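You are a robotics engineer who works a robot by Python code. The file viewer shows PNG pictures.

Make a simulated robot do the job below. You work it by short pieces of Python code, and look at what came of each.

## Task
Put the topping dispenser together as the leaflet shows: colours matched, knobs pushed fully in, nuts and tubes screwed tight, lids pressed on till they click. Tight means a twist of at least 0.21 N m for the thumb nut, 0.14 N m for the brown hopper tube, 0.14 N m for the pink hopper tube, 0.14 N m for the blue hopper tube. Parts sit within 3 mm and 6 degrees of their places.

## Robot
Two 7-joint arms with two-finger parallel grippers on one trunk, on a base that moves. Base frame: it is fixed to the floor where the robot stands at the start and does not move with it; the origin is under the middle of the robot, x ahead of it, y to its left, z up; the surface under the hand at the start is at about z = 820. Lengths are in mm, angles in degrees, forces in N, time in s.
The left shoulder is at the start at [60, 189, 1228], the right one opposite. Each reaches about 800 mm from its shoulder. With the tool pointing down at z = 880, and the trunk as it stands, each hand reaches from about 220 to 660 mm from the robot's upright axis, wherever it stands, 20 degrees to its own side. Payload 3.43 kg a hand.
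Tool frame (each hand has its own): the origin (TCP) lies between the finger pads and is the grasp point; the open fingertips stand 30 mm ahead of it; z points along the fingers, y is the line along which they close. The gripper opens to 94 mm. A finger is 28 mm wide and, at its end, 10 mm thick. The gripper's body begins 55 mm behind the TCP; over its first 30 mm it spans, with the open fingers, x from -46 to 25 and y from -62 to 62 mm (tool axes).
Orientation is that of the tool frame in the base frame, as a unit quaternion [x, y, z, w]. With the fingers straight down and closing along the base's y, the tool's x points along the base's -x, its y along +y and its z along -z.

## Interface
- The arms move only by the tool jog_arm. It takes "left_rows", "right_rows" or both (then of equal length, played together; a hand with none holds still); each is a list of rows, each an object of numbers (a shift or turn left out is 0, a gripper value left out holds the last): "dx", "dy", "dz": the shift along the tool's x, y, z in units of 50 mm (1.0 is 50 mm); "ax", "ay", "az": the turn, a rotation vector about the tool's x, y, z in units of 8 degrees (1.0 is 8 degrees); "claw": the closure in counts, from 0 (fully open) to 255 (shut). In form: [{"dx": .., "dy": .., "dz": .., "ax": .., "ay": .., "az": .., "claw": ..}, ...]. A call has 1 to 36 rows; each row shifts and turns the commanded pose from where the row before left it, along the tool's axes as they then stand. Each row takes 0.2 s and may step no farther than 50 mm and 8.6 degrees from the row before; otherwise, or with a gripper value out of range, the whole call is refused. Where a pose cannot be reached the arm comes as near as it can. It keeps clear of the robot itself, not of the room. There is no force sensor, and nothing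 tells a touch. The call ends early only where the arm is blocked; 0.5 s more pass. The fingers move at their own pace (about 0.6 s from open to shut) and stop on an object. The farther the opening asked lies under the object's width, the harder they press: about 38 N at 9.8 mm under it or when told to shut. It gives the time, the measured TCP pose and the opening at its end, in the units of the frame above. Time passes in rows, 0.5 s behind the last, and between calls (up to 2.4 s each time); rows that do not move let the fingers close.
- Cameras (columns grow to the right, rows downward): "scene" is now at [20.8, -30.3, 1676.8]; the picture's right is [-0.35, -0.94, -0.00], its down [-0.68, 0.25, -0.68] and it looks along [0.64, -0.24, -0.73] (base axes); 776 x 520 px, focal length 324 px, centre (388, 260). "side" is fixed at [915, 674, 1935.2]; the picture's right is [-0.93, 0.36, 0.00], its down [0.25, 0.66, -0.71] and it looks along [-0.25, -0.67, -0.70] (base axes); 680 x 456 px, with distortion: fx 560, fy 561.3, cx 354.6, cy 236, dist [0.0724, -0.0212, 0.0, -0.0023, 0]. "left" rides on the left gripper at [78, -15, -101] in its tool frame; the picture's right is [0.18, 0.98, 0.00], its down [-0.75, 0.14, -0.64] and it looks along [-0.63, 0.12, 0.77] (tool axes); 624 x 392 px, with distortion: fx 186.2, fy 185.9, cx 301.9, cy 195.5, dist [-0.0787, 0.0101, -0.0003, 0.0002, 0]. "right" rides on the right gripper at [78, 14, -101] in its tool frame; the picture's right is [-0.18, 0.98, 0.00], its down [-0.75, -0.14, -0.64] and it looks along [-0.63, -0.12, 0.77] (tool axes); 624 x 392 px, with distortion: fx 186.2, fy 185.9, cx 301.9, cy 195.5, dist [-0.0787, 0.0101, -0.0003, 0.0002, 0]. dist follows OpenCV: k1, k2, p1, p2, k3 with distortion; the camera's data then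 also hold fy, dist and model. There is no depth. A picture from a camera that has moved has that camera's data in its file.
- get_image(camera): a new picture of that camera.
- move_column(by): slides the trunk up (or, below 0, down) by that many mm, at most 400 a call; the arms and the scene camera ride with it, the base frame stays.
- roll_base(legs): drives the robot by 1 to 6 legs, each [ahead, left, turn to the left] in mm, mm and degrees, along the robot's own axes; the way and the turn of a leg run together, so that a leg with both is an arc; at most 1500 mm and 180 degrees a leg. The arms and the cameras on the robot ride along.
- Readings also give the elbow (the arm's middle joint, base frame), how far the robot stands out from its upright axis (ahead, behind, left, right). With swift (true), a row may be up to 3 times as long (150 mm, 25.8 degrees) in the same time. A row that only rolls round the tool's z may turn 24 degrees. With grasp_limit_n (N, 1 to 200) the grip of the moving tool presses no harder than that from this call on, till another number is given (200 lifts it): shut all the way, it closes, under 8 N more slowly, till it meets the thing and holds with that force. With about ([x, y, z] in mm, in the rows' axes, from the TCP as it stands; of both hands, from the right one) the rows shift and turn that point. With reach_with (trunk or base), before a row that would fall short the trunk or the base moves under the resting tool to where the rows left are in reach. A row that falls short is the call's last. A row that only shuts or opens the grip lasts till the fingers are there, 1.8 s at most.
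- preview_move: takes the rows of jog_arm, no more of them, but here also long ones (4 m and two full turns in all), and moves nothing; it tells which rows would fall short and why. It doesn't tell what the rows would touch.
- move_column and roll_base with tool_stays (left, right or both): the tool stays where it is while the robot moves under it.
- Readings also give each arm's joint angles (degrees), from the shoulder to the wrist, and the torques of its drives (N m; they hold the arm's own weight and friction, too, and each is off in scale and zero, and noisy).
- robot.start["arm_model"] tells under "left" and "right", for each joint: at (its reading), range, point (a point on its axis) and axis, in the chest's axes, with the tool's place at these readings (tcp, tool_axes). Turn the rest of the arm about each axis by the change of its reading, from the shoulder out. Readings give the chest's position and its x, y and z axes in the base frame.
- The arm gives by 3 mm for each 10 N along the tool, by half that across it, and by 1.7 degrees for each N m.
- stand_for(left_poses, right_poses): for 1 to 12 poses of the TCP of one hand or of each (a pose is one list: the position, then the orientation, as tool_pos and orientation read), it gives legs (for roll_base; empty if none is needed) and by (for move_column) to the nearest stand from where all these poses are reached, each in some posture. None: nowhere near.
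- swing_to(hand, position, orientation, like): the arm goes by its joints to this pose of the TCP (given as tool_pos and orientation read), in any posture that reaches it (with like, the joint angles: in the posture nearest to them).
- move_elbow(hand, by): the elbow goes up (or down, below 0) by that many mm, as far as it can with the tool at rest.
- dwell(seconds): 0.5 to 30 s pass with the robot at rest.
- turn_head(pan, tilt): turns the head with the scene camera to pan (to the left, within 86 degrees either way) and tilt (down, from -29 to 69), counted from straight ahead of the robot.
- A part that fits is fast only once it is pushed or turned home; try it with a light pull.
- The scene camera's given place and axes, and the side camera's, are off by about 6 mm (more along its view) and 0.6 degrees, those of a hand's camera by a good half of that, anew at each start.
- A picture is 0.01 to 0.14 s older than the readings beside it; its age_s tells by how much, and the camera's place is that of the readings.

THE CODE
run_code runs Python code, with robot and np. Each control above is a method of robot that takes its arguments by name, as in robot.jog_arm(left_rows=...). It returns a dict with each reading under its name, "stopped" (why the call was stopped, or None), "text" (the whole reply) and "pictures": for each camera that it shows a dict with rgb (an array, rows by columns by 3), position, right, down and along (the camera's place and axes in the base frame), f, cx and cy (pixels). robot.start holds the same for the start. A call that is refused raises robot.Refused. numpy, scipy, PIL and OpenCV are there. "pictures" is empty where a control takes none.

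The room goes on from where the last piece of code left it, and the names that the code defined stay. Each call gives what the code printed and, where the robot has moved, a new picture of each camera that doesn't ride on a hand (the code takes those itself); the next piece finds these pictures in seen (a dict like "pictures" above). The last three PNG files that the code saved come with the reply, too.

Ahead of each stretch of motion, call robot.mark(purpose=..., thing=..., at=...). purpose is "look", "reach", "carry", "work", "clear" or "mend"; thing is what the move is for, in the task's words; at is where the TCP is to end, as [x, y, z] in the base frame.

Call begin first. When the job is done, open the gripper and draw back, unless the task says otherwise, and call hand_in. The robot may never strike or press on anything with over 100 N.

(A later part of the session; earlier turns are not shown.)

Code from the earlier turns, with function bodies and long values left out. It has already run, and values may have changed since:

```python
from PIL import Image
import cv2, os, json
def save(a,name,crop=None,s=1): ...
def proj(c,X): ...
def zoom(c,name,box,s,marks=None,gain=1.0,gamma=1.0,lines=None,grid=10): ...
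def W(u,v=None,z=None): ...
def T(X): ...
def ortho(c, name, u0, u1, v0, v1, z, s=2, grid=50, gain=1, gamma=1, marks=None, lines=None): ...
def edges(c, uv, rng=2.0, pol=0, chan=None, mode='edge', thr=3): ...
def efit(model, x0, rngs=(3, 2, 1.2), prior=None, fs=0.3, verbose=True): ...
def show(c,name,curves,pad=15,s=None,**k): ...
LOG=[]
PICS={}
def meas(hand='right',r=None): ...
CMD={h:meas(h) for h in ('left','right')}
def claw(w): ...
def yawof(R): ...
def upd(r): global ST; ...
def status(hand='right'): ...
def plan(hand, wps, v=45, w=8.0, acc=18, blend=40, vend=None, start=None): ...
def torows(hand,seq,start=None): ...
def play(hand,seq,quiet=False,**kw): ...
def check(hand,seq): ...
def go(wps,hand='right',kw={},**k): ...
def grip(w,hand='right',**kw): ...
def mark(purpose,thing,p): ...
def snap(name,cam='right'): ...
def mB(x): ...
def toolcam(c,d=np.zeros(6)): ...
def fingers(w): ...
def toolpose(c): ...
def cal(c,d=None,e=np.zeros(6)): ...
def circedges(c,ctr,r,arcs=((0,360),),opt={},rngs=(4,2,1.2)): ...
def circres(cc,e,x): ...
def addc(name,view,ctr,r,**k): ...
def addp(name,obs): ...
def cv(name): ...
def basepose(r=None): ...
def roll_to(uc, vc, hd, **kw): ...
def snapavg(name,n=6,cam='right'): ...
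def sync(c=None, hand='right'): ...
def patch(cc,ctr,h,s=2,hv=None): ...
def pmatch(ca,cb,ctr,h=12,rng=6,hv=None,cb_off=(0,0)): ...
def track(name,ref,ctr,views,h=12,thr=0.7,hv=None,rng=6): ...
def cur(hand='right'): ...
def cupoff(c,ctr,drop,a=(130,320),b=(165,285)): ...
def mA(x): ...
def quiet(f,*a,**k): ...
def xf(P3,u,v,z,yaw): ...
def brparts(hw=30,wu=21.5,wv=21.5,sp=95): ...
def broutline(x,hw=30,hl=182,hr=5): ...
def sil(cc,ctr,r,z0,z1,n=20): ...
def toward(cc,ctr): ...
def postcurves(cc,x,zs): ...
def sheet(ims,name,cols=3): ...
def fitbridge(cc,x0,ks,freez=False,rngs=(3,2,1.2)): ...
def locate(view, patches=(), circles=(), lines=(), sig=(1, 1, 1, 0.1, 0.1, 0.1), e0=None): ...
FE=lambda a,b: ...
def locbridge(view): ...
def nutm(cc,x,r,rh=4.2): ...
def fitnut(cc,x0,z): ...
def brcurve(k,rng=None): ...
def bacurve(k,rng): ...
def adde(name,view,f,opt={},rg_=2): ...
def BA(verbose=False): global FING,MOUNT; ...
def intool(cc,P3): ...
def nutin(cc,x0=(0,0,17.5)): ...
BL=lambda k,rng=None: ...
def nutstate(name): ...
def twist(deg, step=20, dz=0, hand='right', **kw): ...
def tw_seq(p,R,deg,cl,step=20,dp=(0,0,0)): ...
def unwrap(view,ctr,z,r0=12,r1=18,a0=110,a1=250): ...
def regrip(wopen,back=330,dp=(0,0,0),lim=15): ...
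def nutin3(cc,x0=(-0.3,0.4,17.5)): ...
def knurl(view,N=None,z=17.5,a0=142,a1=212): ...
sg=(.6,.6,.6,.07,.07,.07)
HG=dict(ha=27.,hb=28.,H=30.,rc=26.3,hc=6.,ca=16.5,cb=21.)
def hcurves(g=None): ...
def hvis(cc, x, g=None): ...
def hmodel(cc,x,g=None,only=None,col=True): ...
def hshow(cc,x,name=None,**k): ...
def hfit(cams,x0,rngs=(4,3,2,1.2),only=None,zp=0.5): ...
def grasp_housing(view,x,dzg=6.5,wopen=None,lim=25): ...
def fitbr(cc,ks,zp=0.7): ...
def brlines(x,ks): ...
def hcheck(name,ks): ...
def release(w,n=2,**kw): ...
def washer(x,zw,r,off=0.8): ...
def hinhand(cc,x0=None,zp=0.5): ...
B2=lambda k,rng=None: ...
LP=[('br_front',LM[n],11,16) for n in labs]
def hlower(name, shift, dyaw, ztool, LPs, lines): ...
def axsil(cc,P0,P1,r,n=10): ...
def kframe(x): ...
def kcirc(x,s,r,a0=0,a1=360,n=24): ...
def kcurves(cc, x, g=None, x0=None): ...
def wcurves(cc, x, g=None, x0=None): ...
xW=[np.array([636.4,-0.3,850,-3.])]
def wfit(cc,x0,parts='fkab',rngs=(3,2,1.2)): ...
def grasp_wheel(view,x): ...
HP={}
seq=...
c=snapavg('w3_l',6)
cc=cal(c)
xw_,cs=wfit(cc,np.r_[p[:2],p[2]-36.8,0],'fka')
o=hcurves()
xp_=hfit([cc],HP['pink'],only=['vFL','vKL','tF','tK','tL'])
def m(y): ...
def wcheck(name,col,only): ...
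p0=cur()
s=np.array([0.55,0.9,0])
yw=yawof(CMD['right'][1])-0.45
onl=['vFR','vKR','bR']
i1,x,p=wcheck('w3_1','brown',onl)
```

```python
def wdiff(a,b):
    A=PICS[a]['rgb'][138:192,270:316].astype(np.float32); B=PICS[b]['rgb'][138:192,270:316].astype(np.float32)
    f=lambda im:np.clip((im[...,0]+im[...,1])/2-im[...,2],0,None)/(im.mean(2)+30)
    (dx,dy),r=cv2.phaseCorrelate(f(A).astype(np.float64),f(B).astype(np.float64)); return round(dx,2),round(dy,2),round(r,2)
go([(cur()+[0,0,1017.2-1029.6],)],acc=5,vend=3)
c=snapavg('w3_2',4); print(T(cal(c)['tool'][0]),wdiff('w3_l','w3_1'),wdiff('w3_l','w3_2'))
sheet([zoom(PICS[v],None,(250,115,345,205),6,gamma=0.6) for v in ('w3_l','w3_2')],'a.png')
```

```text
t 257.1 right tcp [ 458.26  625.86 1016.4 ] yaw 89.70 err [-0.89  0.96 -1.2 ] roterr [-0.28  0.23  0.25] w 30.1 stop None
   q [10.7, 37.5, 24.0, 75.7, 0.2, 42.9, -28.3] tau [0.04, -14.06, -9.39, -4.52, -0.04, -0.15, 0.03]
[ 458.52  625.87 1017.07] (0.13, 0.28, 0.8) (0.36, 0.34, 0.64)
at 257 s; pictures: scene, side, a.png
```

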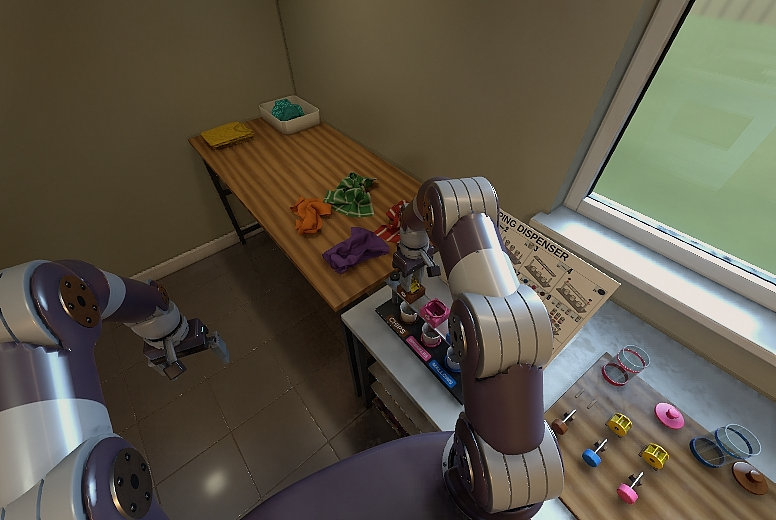

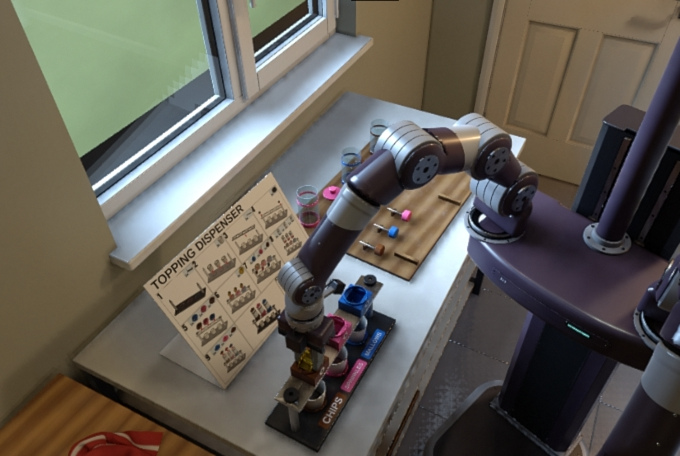

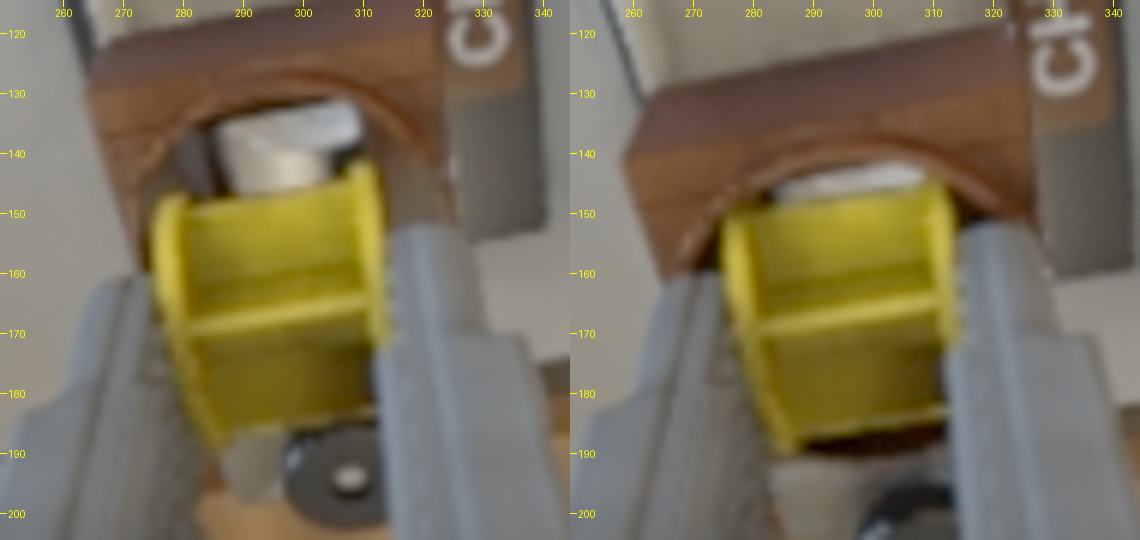

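```python
mark('clear','paddle wheel',(458,600,1055))
release(44)
c=snapavg('w3_rel',4); cc=cal(c)
xs=np.r_[HP['brown'][:2],971,-0.4]
zoom(cc,'a.png',(250,115,345,205),8,gamma=0.6,lines=[proj(cc,W(P3)) for P3 in wcurves(cc,xs).values()])
p0=cur()
go([(p0+[0,0,32],),((459,545,1055),)],blend=15,vend=25)
c=snapavg('w3_done',6); save(c,'b.png',None,2)
w=xW[1]
mark('reach','paddle wheel',(w[0],w[1],888))
seq=plan('right',[((540,270,1040),88,46),((w[0]-5,w[1]+8,970),87.3,46),((w[0],w[1],930),87.3,46)],blend=[60,20])
play('right',seq)
c=snapavg('w2_h',6); cc=cal(c); x,cs=wfit(cc,w); print(T(cc['tool'][0]))
show(cc,'c.png',cs,pad=30,s=7)
```

```text
t 259.3 right tcp [ 457.88  545.09 1056.4 ] yaw 89.70 err [-1.12  0.09  1.4 ] roterr [-0.17  0.19  0.25] w 43.7 stop None
   q [16.3, 20.7, 28.7, 92.3, 0.3, 38.4, -33.9] tau [-0.67, -11.0, -9.09, -4.59, -0.14, 0.0, 0.09]
t 262.8 right tcp [639.94  81.11 928.8 ] yaw 87.53 err [-1.17  0.32 -1.2 ] roterr [-0.19  0.45  0.23] w 48.2 stop None
   q [90.9, 41.7, 32.0, 78.4, -0.5, 28.1, -105.7] tau [-0.5, -13.31, -9.03, -3.92, -0.15, -0.13, 0.1]
fit [639.23  79.29  -3.36] n 47 rms 0.26 med 0.10
[639.76  80.74 928.99]
at 263 s; pictures: scene, side, a.png, b.png, c.png
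```

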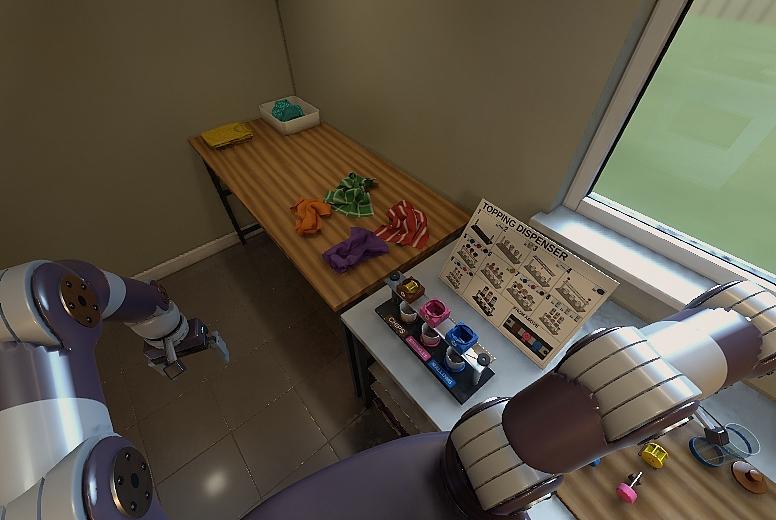

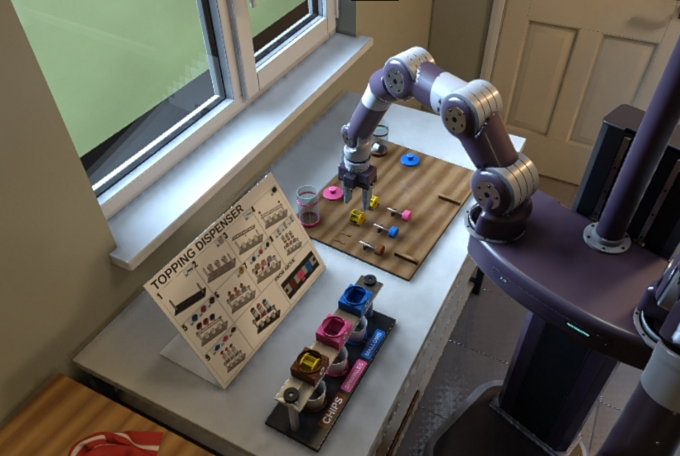

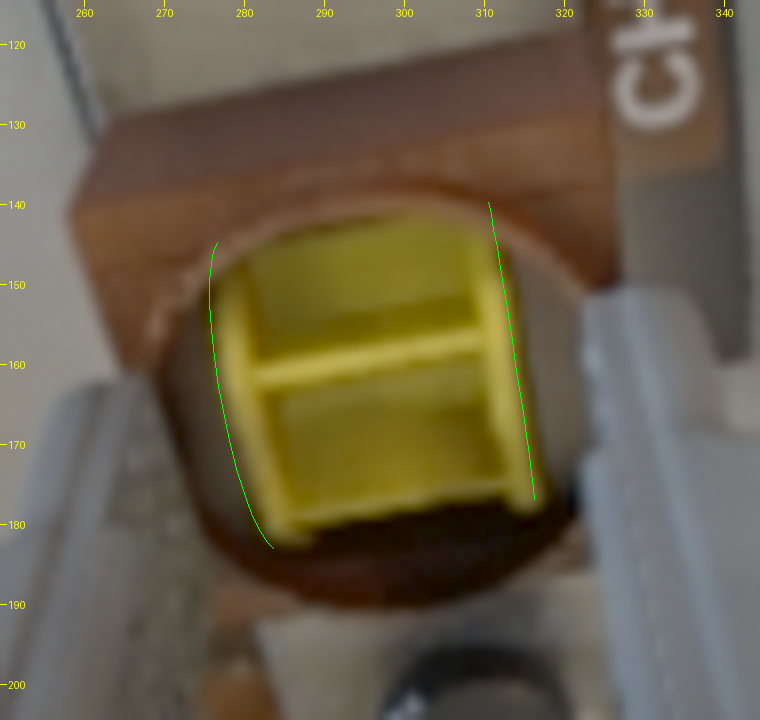

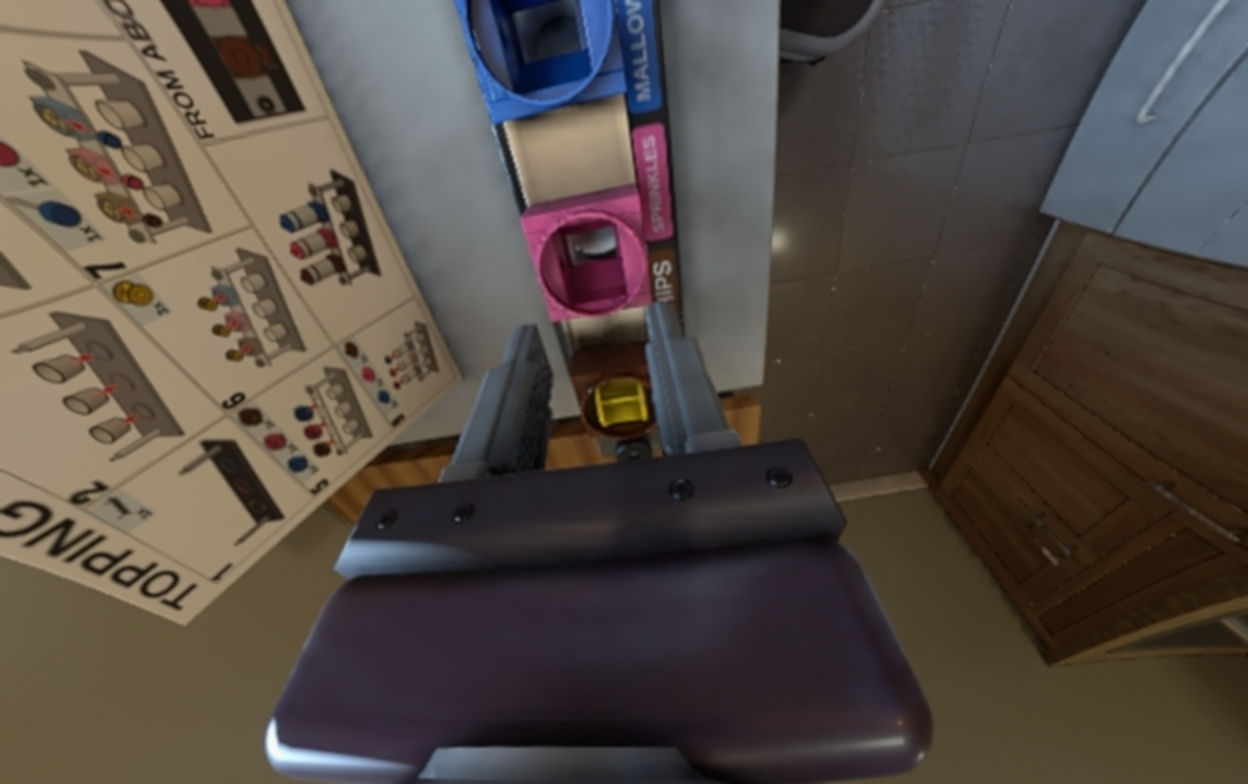

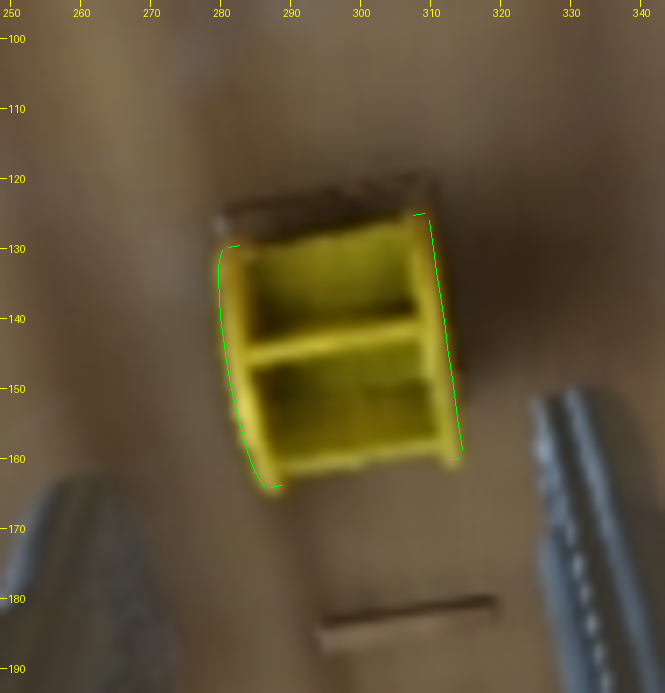

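```python
import inspect
grasp_wheel('w2_h',x)
c=snapavg('w2_g',4)
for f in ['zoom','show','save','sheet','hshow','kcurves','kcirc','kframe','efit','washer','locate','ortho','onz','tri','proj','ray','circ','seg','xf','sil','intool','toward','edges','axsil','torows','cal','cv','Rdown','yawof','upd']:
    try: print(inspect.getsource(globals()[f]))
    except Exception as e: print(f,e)
```

```text
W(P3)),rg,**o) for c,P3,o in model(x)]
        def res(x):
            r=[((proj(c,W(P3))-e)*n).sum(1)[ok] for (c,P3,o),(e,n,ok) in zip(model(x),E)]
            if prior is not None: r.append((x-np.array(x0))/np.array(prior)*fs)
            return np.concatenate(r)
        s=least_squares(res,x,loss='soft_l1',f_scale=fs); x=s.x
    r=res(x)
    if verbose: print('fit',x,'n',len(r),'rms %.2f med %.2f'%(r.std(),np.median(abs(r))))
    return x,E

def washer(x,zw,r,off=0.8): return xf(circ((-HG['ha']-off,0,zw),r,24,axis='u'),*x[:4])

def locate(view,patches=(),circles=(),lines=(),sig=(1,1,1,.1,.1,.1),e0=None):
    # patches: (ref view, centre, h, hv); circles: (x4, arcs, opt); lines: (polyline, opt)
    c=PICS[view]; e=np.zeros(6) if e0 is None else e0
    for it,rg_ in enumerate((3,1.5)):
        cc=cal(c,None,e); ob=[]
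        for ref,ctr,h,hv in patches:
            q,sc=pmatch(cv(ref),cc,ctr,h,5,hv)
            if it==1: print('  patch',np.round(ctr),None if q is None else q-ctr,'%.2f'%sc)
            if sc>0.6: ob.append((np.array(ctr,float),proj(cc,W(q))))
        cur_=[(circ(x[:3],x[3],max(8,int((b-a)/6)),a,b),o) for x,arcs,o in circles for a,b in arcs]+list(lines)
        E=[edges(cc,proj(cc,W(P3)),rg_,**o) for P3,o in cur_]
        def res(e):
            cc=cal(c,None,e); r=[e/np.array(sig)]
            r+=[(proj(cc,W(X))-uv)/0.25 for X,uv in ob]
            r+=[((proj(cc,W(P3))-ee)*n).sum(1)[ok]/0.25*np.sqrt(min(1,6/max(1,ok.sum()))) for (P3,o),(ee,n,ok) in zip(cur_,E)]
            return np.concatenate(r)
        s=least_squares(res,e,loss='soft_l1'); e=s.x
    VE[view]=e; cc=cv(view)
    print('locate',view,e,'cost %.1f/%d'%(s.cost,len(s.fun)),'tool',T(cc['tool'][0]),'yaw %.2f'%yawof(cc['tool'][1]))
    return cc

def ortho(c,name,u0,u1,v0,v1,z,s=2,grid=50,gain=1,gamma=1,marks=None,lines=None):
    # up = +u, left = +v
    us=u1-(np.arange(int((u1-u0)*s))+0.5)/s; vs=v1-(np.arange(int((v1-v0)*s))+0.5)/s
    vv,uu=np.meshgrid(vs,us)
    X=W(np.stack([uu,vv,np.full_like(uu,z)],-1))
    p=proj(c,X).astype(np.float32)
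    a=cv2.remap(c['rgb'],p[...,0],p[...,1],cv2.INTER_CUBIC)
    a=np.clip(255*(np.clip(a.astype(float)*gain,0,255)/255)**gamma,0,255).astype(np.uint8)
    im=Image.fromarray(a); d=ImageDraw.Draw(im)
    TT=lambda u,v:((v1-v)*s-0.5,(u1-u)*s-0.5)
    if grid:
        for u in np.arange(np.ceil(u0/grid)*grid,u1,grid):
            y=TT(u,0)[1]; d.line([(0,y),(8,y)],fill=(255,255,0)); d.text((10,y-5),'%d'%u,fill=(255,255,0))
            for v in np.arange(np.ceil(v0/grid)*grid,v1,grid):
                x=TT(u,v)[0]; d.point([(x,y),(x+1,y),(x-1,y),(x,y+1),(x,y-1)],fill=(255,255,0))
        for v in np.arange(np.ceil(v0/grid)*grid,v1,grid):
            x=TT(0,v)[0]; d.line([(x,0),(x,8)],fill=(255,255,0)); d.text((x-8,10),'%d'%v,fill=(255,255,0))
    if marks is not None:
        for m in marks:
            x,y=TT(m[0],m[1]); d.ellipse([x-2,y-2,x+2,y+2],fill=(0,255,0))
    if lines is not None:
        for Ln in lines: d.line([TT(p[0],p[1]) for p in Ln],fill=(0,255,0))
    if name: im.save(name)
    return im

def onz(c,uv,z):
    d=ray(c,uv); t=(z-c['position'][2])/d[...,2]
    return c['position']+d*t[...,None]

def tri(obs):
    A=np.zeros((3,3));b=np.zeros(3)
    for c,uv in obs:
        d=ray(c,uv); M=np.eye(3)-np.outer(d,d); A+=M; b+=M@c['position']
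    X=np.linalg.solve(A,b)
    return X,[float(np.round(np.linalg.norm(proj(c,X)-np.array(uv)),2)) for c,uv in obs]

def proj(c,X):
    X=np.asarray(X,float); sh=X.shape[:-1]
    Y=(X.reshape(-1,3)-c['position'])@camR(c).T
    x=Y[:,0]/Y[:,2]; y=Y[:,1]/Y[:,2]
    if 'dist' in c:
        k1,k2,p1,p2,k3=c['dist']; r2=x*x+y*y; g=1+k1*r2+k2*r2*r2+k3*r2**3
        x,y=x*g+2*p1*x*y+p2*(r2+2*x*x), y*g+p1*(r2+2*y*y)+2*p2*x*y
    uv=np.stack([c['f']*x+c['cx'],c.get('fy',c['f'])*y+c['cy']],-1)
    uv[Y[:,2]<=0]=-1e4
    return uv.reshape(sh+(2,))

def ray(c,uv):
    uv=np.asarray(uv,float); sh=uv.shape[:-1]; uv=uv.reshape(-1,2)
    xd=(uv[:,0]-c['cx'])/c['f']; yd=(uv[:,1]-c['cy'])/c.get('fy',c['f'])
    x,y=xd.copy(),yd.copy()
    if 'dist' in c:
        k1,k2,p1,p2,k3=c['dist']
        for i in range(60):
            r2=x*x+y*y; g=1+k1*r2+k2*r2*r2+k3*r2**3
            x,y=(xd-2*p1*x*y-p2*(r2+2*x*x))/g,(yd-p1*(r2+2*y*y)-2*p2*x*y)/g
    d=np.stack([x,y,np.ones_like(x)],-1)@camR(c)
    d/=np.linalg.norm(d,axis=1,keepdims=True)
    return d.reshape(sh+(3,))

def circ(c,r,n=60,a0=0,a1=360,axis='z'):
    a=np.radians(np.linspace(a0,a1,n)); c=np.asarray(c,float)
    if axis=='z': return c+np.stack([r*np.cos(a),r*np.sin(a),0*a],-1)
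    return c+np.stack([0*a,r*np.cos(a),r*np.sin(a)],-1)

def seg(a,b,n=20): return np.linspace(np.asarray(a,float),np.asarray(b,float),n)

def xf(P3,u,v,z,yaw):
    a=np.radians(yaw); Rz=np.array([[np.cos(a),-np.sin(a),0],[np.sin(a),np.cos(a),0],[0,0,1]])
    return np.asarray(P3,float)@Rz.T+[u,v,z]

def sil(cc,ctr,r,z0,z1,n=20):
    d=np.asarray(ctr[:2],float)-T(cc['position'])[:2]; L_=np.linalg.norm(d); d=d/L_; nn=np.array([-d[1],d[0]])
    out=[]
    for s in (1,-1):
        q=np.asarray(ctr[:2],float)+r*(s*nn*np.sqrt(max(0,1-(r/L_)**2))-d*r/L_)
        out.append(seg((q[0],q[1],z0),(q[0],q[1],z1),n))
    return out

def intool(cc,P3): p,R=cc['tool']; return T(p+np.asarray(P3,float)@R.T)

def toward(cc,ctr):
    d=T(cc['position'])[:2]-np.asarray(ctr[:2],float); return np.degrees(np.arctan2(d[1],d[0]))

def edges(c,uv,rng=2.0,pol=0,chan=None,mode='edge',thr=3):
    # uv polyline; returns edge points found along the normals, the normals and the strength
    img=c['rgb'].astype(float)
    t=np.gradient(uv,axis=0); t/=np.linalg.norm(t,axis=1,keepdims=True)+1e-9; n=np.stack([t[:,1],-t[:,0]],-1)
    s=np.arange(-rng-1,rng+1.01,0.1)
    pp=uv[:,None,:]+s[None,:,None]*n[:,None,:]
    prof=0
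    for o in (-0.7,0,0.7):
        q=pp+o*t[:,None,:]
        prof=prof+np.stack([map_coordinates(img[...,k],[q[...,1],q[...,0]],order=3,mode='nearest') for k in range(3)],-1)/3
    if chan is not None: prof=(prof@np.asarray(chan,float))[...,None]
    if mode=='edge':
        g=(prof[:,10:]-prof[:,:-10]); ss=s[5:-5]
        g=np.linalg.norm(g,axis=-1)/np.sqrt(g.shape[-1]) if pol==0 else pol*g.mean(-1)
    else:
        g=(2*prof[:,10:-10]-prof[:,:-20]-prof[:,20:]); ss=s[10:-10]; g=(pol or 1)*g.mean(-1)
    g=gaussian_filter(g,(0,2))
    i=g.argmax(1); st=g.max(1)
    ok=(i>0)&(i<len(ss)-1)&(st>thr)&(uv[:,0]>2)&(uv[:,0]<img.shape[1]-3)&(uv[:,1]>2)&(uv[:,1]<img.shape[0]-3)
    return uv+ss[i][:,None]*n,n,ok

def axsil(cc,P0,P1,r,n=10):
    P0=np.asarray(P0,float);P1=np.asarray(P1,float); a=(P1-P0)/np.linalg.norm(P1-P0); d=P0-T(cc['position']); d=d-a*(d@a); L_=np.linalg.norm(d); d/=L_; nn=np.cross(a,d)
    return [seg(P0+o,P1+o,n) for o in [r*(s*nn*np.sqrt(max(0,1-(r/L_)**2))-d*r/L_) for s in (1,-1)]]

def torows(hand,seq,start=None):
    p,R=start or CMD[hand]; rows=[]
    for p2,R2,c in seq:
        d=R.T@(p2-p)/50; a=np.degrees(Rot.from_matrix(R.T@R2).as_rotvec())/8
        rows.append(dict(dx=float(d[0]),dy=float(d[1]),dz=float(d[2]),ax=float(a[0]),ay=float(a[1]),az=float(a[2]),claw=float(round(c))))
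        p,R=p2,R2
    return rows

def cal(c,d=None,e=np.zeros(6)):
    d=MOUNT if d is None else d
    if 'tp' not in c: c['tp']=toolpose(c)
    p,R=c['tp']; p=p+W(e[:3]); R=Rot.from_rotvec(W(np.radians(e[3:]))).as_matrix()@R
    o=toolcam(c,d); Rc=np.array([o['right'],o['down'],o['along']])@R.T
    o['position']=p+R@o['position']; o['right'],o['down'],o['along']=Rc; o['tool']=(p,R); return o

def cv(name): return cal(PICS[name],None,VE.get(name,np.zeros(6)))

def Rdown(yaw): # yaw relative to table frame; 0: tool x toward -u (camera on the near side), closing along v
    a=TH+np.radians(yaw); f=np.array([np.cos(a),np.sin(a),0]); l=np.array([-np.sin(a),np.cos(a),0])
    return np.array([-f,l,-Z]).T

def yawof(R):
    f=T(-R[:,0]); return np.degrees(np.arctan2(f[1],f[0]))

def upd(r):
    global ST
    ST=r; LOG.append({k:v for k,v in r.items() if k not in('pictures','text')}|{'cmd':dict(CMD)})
at 265 s; pictures: scene, side
```

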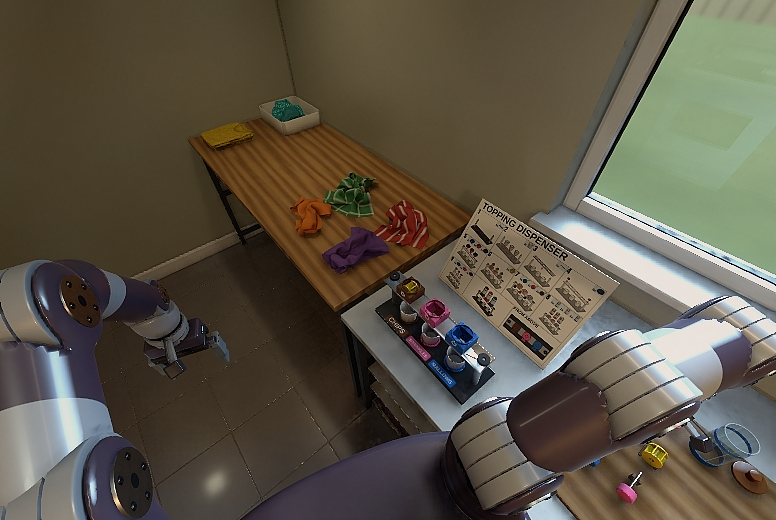

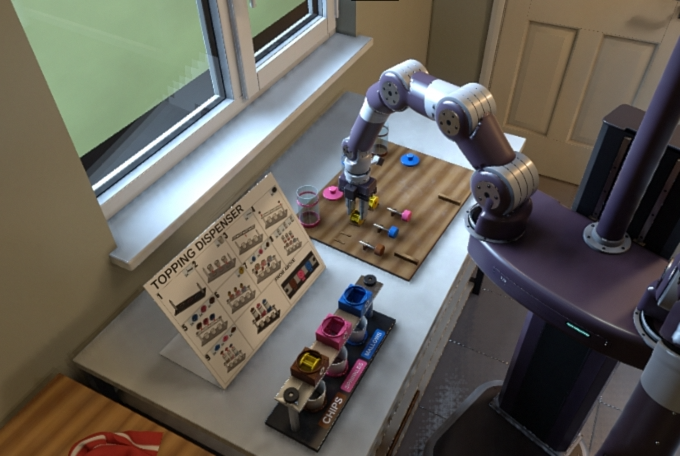

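```python
status()
print([k for k in PICS if k.startswith('w')])
print(wdiff('w1_g','w2_g') if 'w1_g' in PICS else None)
Image.fromarray(PICS['w2_g']['rgb']).resize((1248,784),Image.LANCZOS).save('a.png')
```

```text
t 265.3 right tcp [640.69  78.61 888.9 ] yaw 87.02 err [ 0.11 -0.73  0.39] roterr [-0.02  0.26 -0.12] w 29.9 stop None
   q [91.2, 48.2, 32.6, 74.4, -0.4, 25.0, -105.8] tau [-0.38, -13.28, -7.37, -2.64, -0.07, -0.11, 0.07]
['w3_h', 'w3_g', 'w3_l', 'w3_1', 'w3_2', 'w3_rel', 'w3_done', 'w2_h', 'w2_g']
None
at 265 s; pictures: a.png
```

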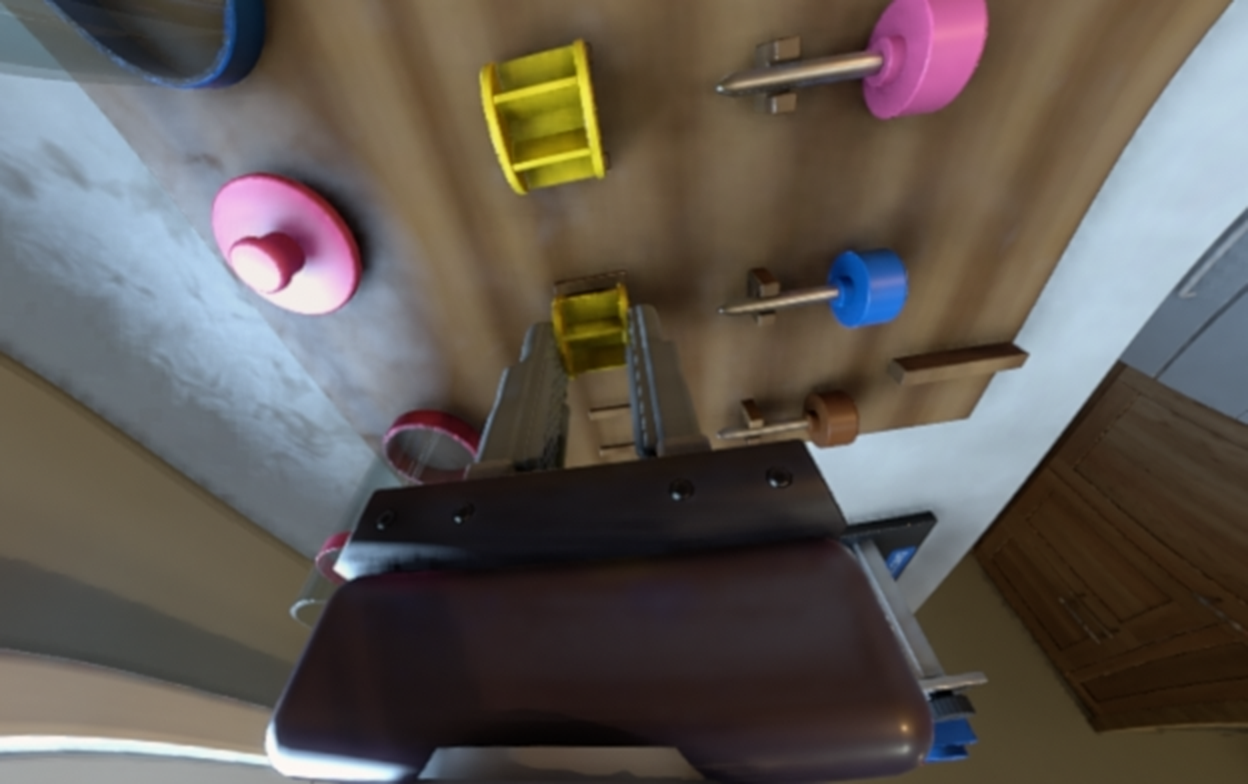

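```python
for k in ['w3_g','w3_l','w3_1','w3_2','w3_rel','w3_done','w2_g']:
    cc=cv(k); print(k,T(cc['tool'][0]),'%.2f'%yawof(cc['tool'][1]))
print(wdiff('w3_g','w2_g'))
xx,_=wfit(cv('w2_g'),x,parts='fk'); cc=cv('w2_g'); print((W(xx[:3])-cc['tool'][0])@cc['tool'][1])
for l in LOG[-9:]: print(l['time'],T(l['cmd']['right'][0]),yawof(l['cmd']['right'][1]).round(2))
h=HP['pink']; p0=cur()
seq=plan('right',[(p0+[0,0,70],None),((540,300,1062),89),((h[0]+5,h[1]-60,1065),89.4),((h[0],h[1],1058),89.4),((h[0],h[1],1046),89.4)],vend=10)
print(len(seq),check('right',seq))
```

```text
w3_g [642.98 158.97 886.82] 87.43
w3_l [ 457.49  623.85 1045.72] 90.11
w3_1 [ 458.    625.64 1029.61] 89.71
w3_2 [ 458.52  625.87 1017.07] 89.68
w3_rel [ 458.35  626.04 1017.1 ] 89.67
w3_done [ 458.24  545.25 1056.69] 89.65
w2_g [640.72  78.97 888.51] 87.15
(0.15, -0.23, 0.74)
fit [640.15  78.72  -3.86] n 33 rms 0.67 med 0.28
[ 0.16  0.41 38.51]
246.8 [645.42 161.1  930.  ] 87.0
250.2 [644.47 159.06 887.85] 87.43
255.0 [ 458.6  624.  1046. ] 89.9
256.2 [ 459.15  624.9  1030.  ] 89.45
257.1 [ 459.15  624.9  1017.6 ] 89.45
257.8 [ 459.15  624.9  1017.6 ] 89.45
259.3 [ 459.  545. 1055.] 89.45
262.8 [641.12  80.78 930.  ] 87.3
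265.3 [640.58  79.34 888.51] 87.14
17 every row is in reach
at 265 s; pictures: scene, side
```

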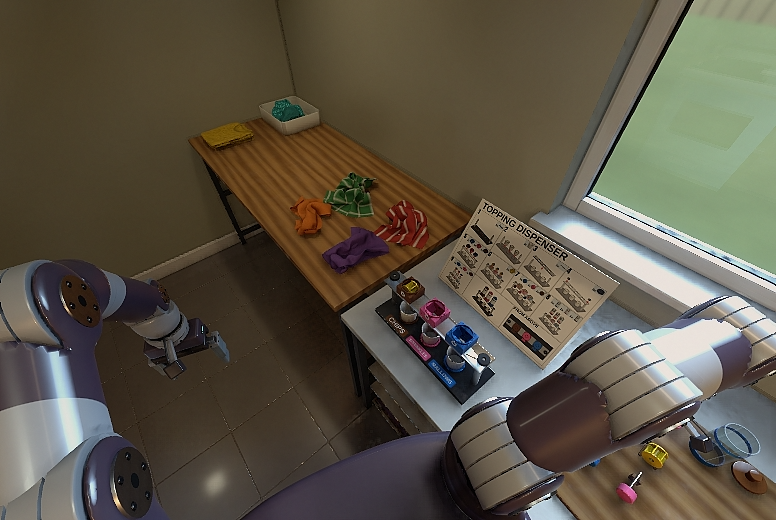

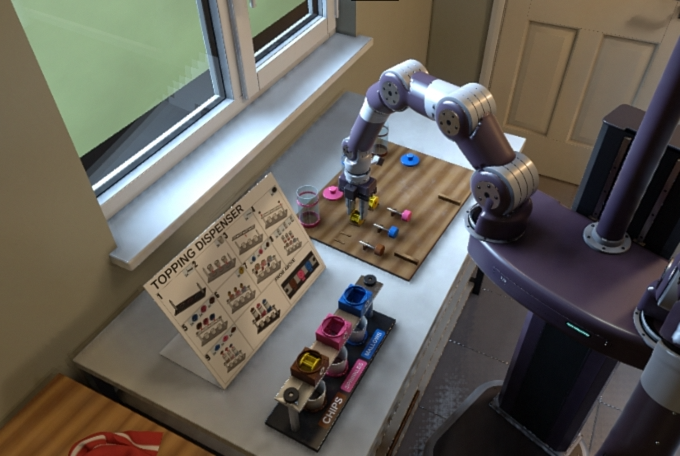

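```python
mark('carry','wheel for the pink housing',(h[0],h[1],1018))
seq=plan('right',[(p0+[0,0,70],None),((540,300,1062),89),((h[0]+5,h[1]-60,1066),89.4),((h[0],h[1],1060),89.4),((h[0],h[1],1047),89.4)],vend=10)
play('right',seq)
snapavg('w2_l',6); cc=cv('w2_l'); print(wdiff('w2_g','w2_l'))
hx=hfit([cc],HP['pink'],only=['vFR','vKR','bR','tF','tK','tL']); print('tool',T(cc['tool'][0]),yawof(cc['tool'][1]))
hshow(cc,hx,'a.png')
```

```text
t 269.0 right tcp [ 457.91  529.85 1047.3 ] yaw 89.34 err [-0.55 -0.02  0.3 ] roterr [-0.13  0.3  -0.06] w 29.9 stop None
   q [17.5, 19.3, 30.5, 94.8, 0.2, 35.6, -34.9] tau [-0.2, -11.6, -8.54, -4.06, 0.02, -0.13, 0.03]
(-0.57, -0.07, 0.69)
fit [458.3  528.94 979.16  -0.37] n 69 rms 0.33 med 0.19
tool [ 458.12  529.94 1047.72] 89.3715589782822
at 269 s; pictures: scene, side, a.png
```

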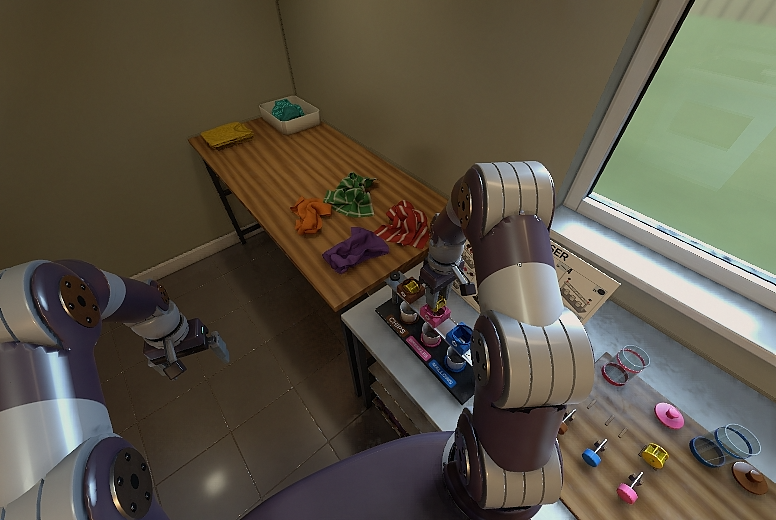

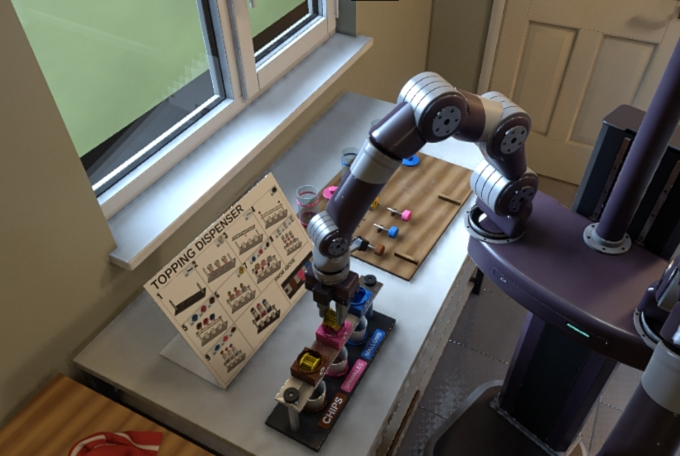

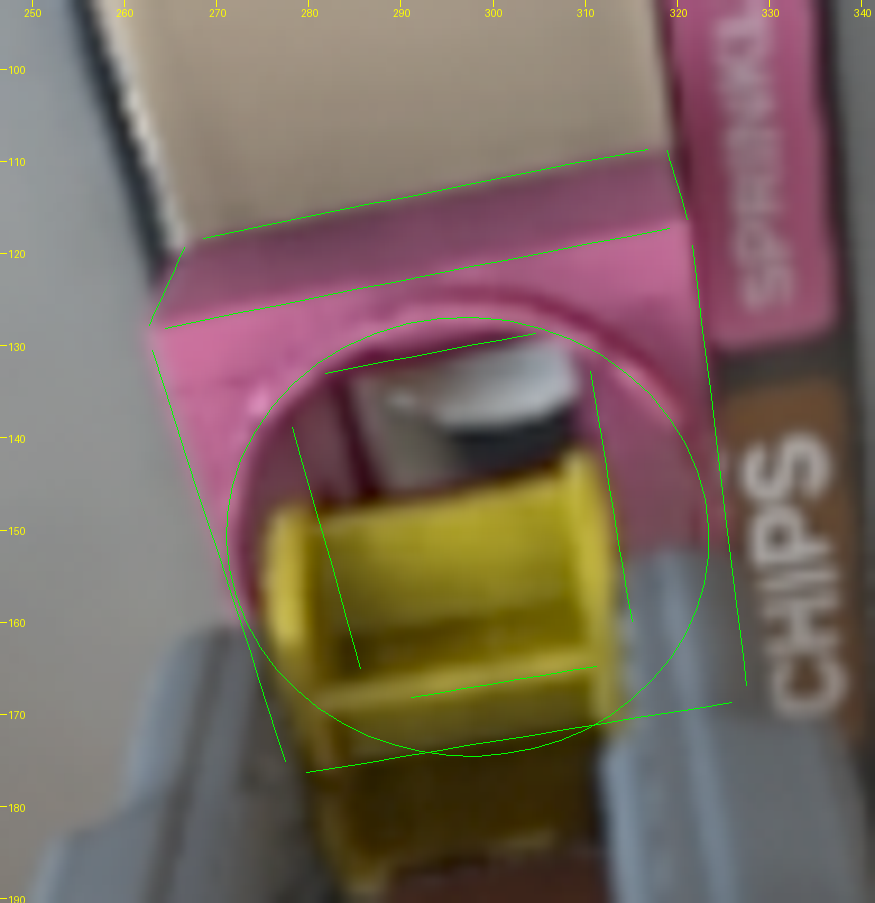

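```python
def lower_wheel(view,hx,z1):
    cc=cv(view); p=T(cc['tool'][0]); d=np.r_[hx[0]+0.45-p[0],hx[1]-p[1],0]; p0=cur()
    yw=yawof(CMD['right'][1])+(hx[3]+90-yawof(cc['tool'][1]))
    print('shift',d,yw)
    go([(p0+d+[0,0,-3],yw),(np.r_[(p0+d)[:2],z1],yw)],v=8,acc=6,blend=2,vend=4)
lower_wheel('w2_l',hx,1031)
snapavg('w2_1',4); cc=cv('w2_1'); print(wdiff('w2_l','w2_1'))
hx1=hfit([cc],hx,only=['vFR','vKR','bR','tF','tK','tL']); print('tool',T(cc['tool'][0]),yawof(cc['tool'][1]))
hshow(cc,hx1,'a.png')
```

```text
shift [ 0.64 -1.01  0.  ] 89.6557208533465
t 270.3 right tcp [ 459.18  527.95 1031.  ] yaw 89.34 err [ 0.08 -0.91  0.  ] roterr [-0.13  0.3  -0.32] w 29.9 stop None
   q [17.7, 20.9, 31.7, 94.4, 0.3, 33.0, -35.2] tau [-0.68, -11.04, -8.72, -4.08, -0.08, -0.08, 0.11]
(-0.0, 0.01, 0.83)
fit [457.74 529.2  979.27   0.28] n 67 rms 0.43 med 0.25
tool [ 458.9   528.27 1031.28] 89.3949799034016
at 270 s; pictures: scene, side, a.png
```

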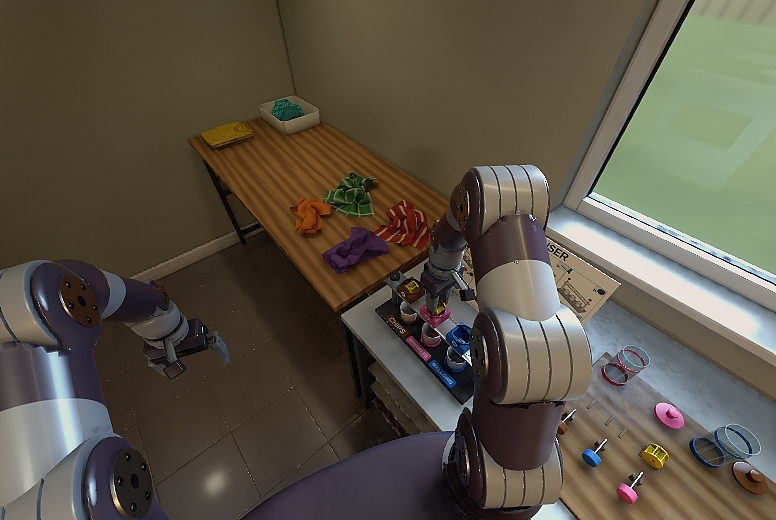

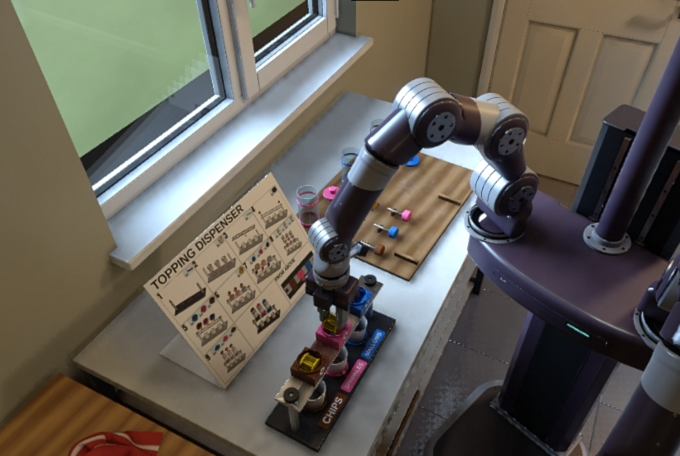

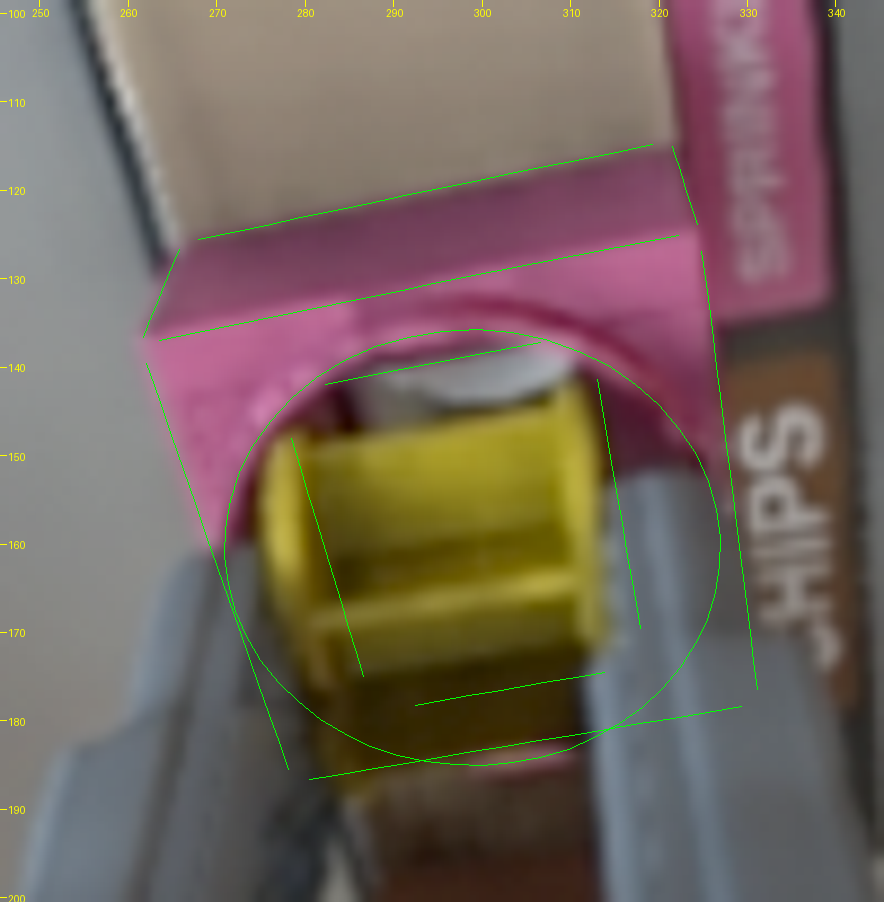

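```python
p0=cur(); go([((p0[0]-0.4,p0[1]+0.7,1017.5),None)],v=6,acc=5,vend=3)
snapavg('w2_2',4); cc=cv('w2_2'); print(wdiff('w2_1','w2_2'))
hx2=hfit([cc],hx,only=['vFR','vKR','bR','tF','tK','tL']); print('tool',T(cc['tool'][0]),yawof(cc['tool'][1]))
hshow(cc,hx2,'a.png')
```

```text
t 271.5 right tcp [ 458.11  529.01 1018.  ] yaw 89.34 err [-0.58 -0.55  0.5 ] roterr [-0.13  0.3  -0.32] w 29.9 stop None
   q [17.6, 22.6, 32.5, 93.8, 0.3, 31.2, -35.0] tau [-0.37, -11.21, -8.5, -4.01, -0.07, -0.13, 0.08]
(0.3, 0.16, 0.7)
fit [457.83 529.03 978.5   -0.53] n 71 rms 0.45 med 0.20
tool [ 458.03  529.09 1017.27] 89.4115958026352
at 272 s; pictures: scene, side, a.png
```

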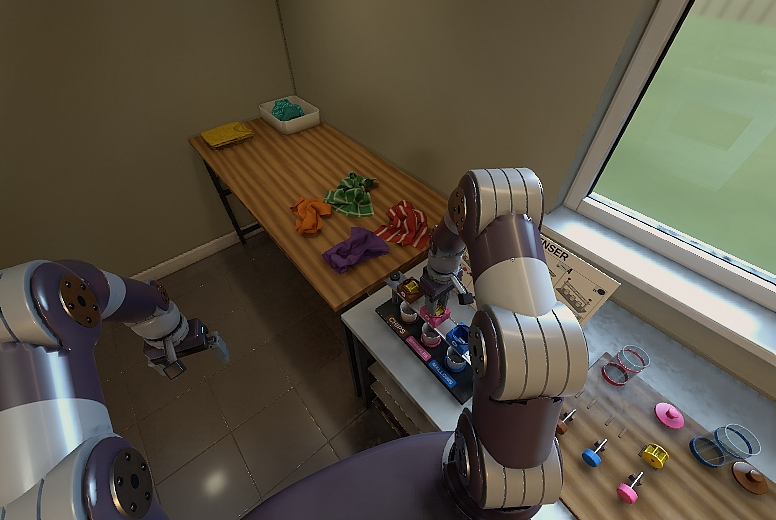

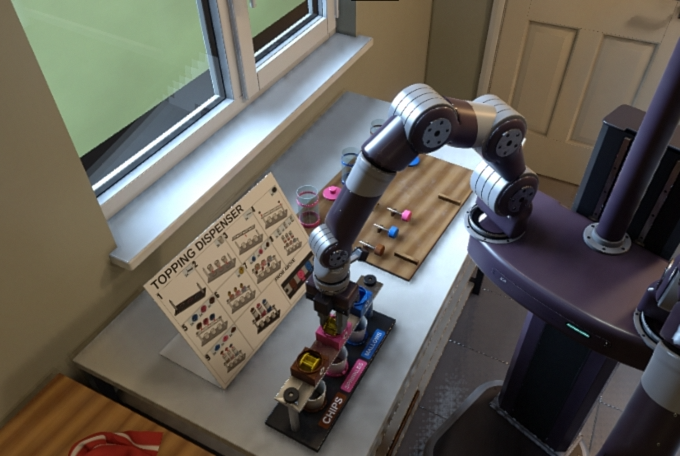

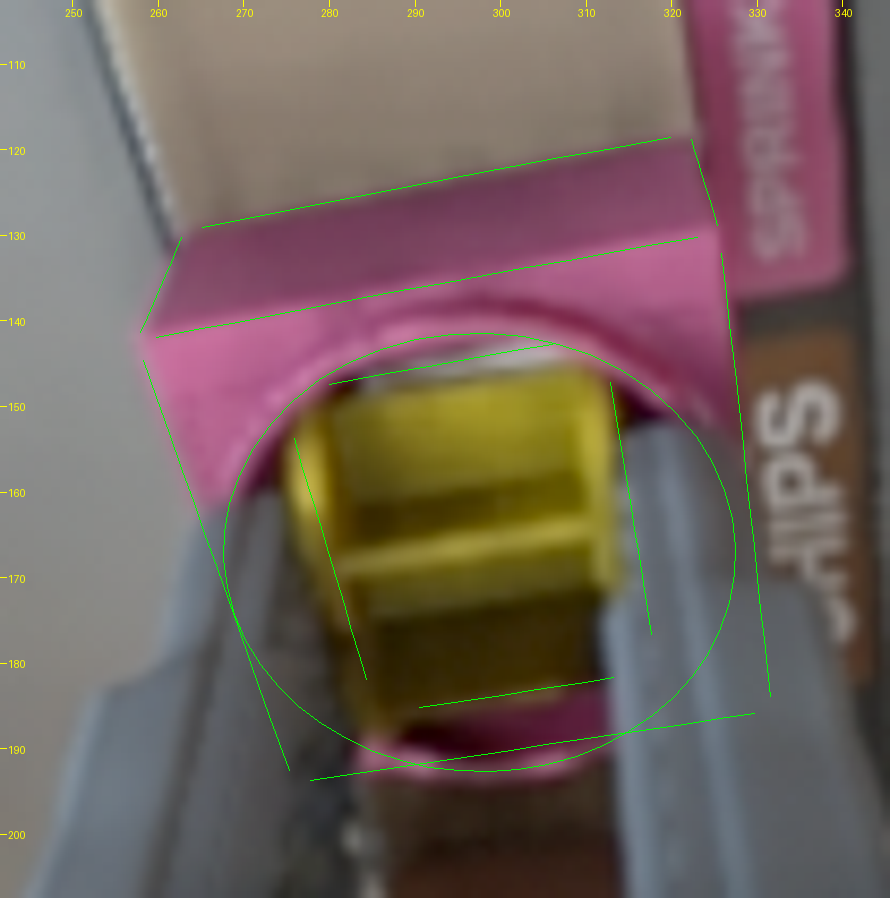

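```python
p0=cur(); mark('clear','wheel in the pink housing',p0+[0,0,35])
release(44); snapavg('w2_rel',4)
w=xW[0]; mark('reach','wheel for the blue housing',(w[0],w[1],888))
seq=plan('right',[(p0+[0,0,42],None,44),((500,400,1060),89,46),((w[0]-10,w[1]+30,1000),87.3,46),((w[0],w[1],930),87.3,46)],vend=10)
print(len(seq),check('right',seq))
play('right',seq)
snapavg('w1_h',6); cc=cv('w1_h'); x,cs=wfit(cc,xW[0]); print(x,T(cc['tool'][0]))
sheet([zoom(PICS['w2_rel'],None,(245,110,345,210),6,gamma=0.7),show(cc,None,cs,s=6,gamma=0.7)],'a.png')
```

```text
18 every row is in reach
t 277.1 right tcp [636.71  -0.37 928.3 ] yaw 87.27 err [ 0.31 -0.07 -1.7 ] roterr [-0.02  0.26 -0.03] w 46.3 stop None
   q [100.9, 46.9, 28.4, 71.9, -0.1, 33.0, -116.0] tau [-0.83, -14.71, -9.02, -3.76, -0.06, -0.16, 0.11]
fit [636.3   -0.47  -3.38] n 47 rms 0.24 med 0.10
[636.3   -0.47 850.    -3.38] [636.82  -0.32 928.72]
at 277 s; pictures: scene, side, a.png
```

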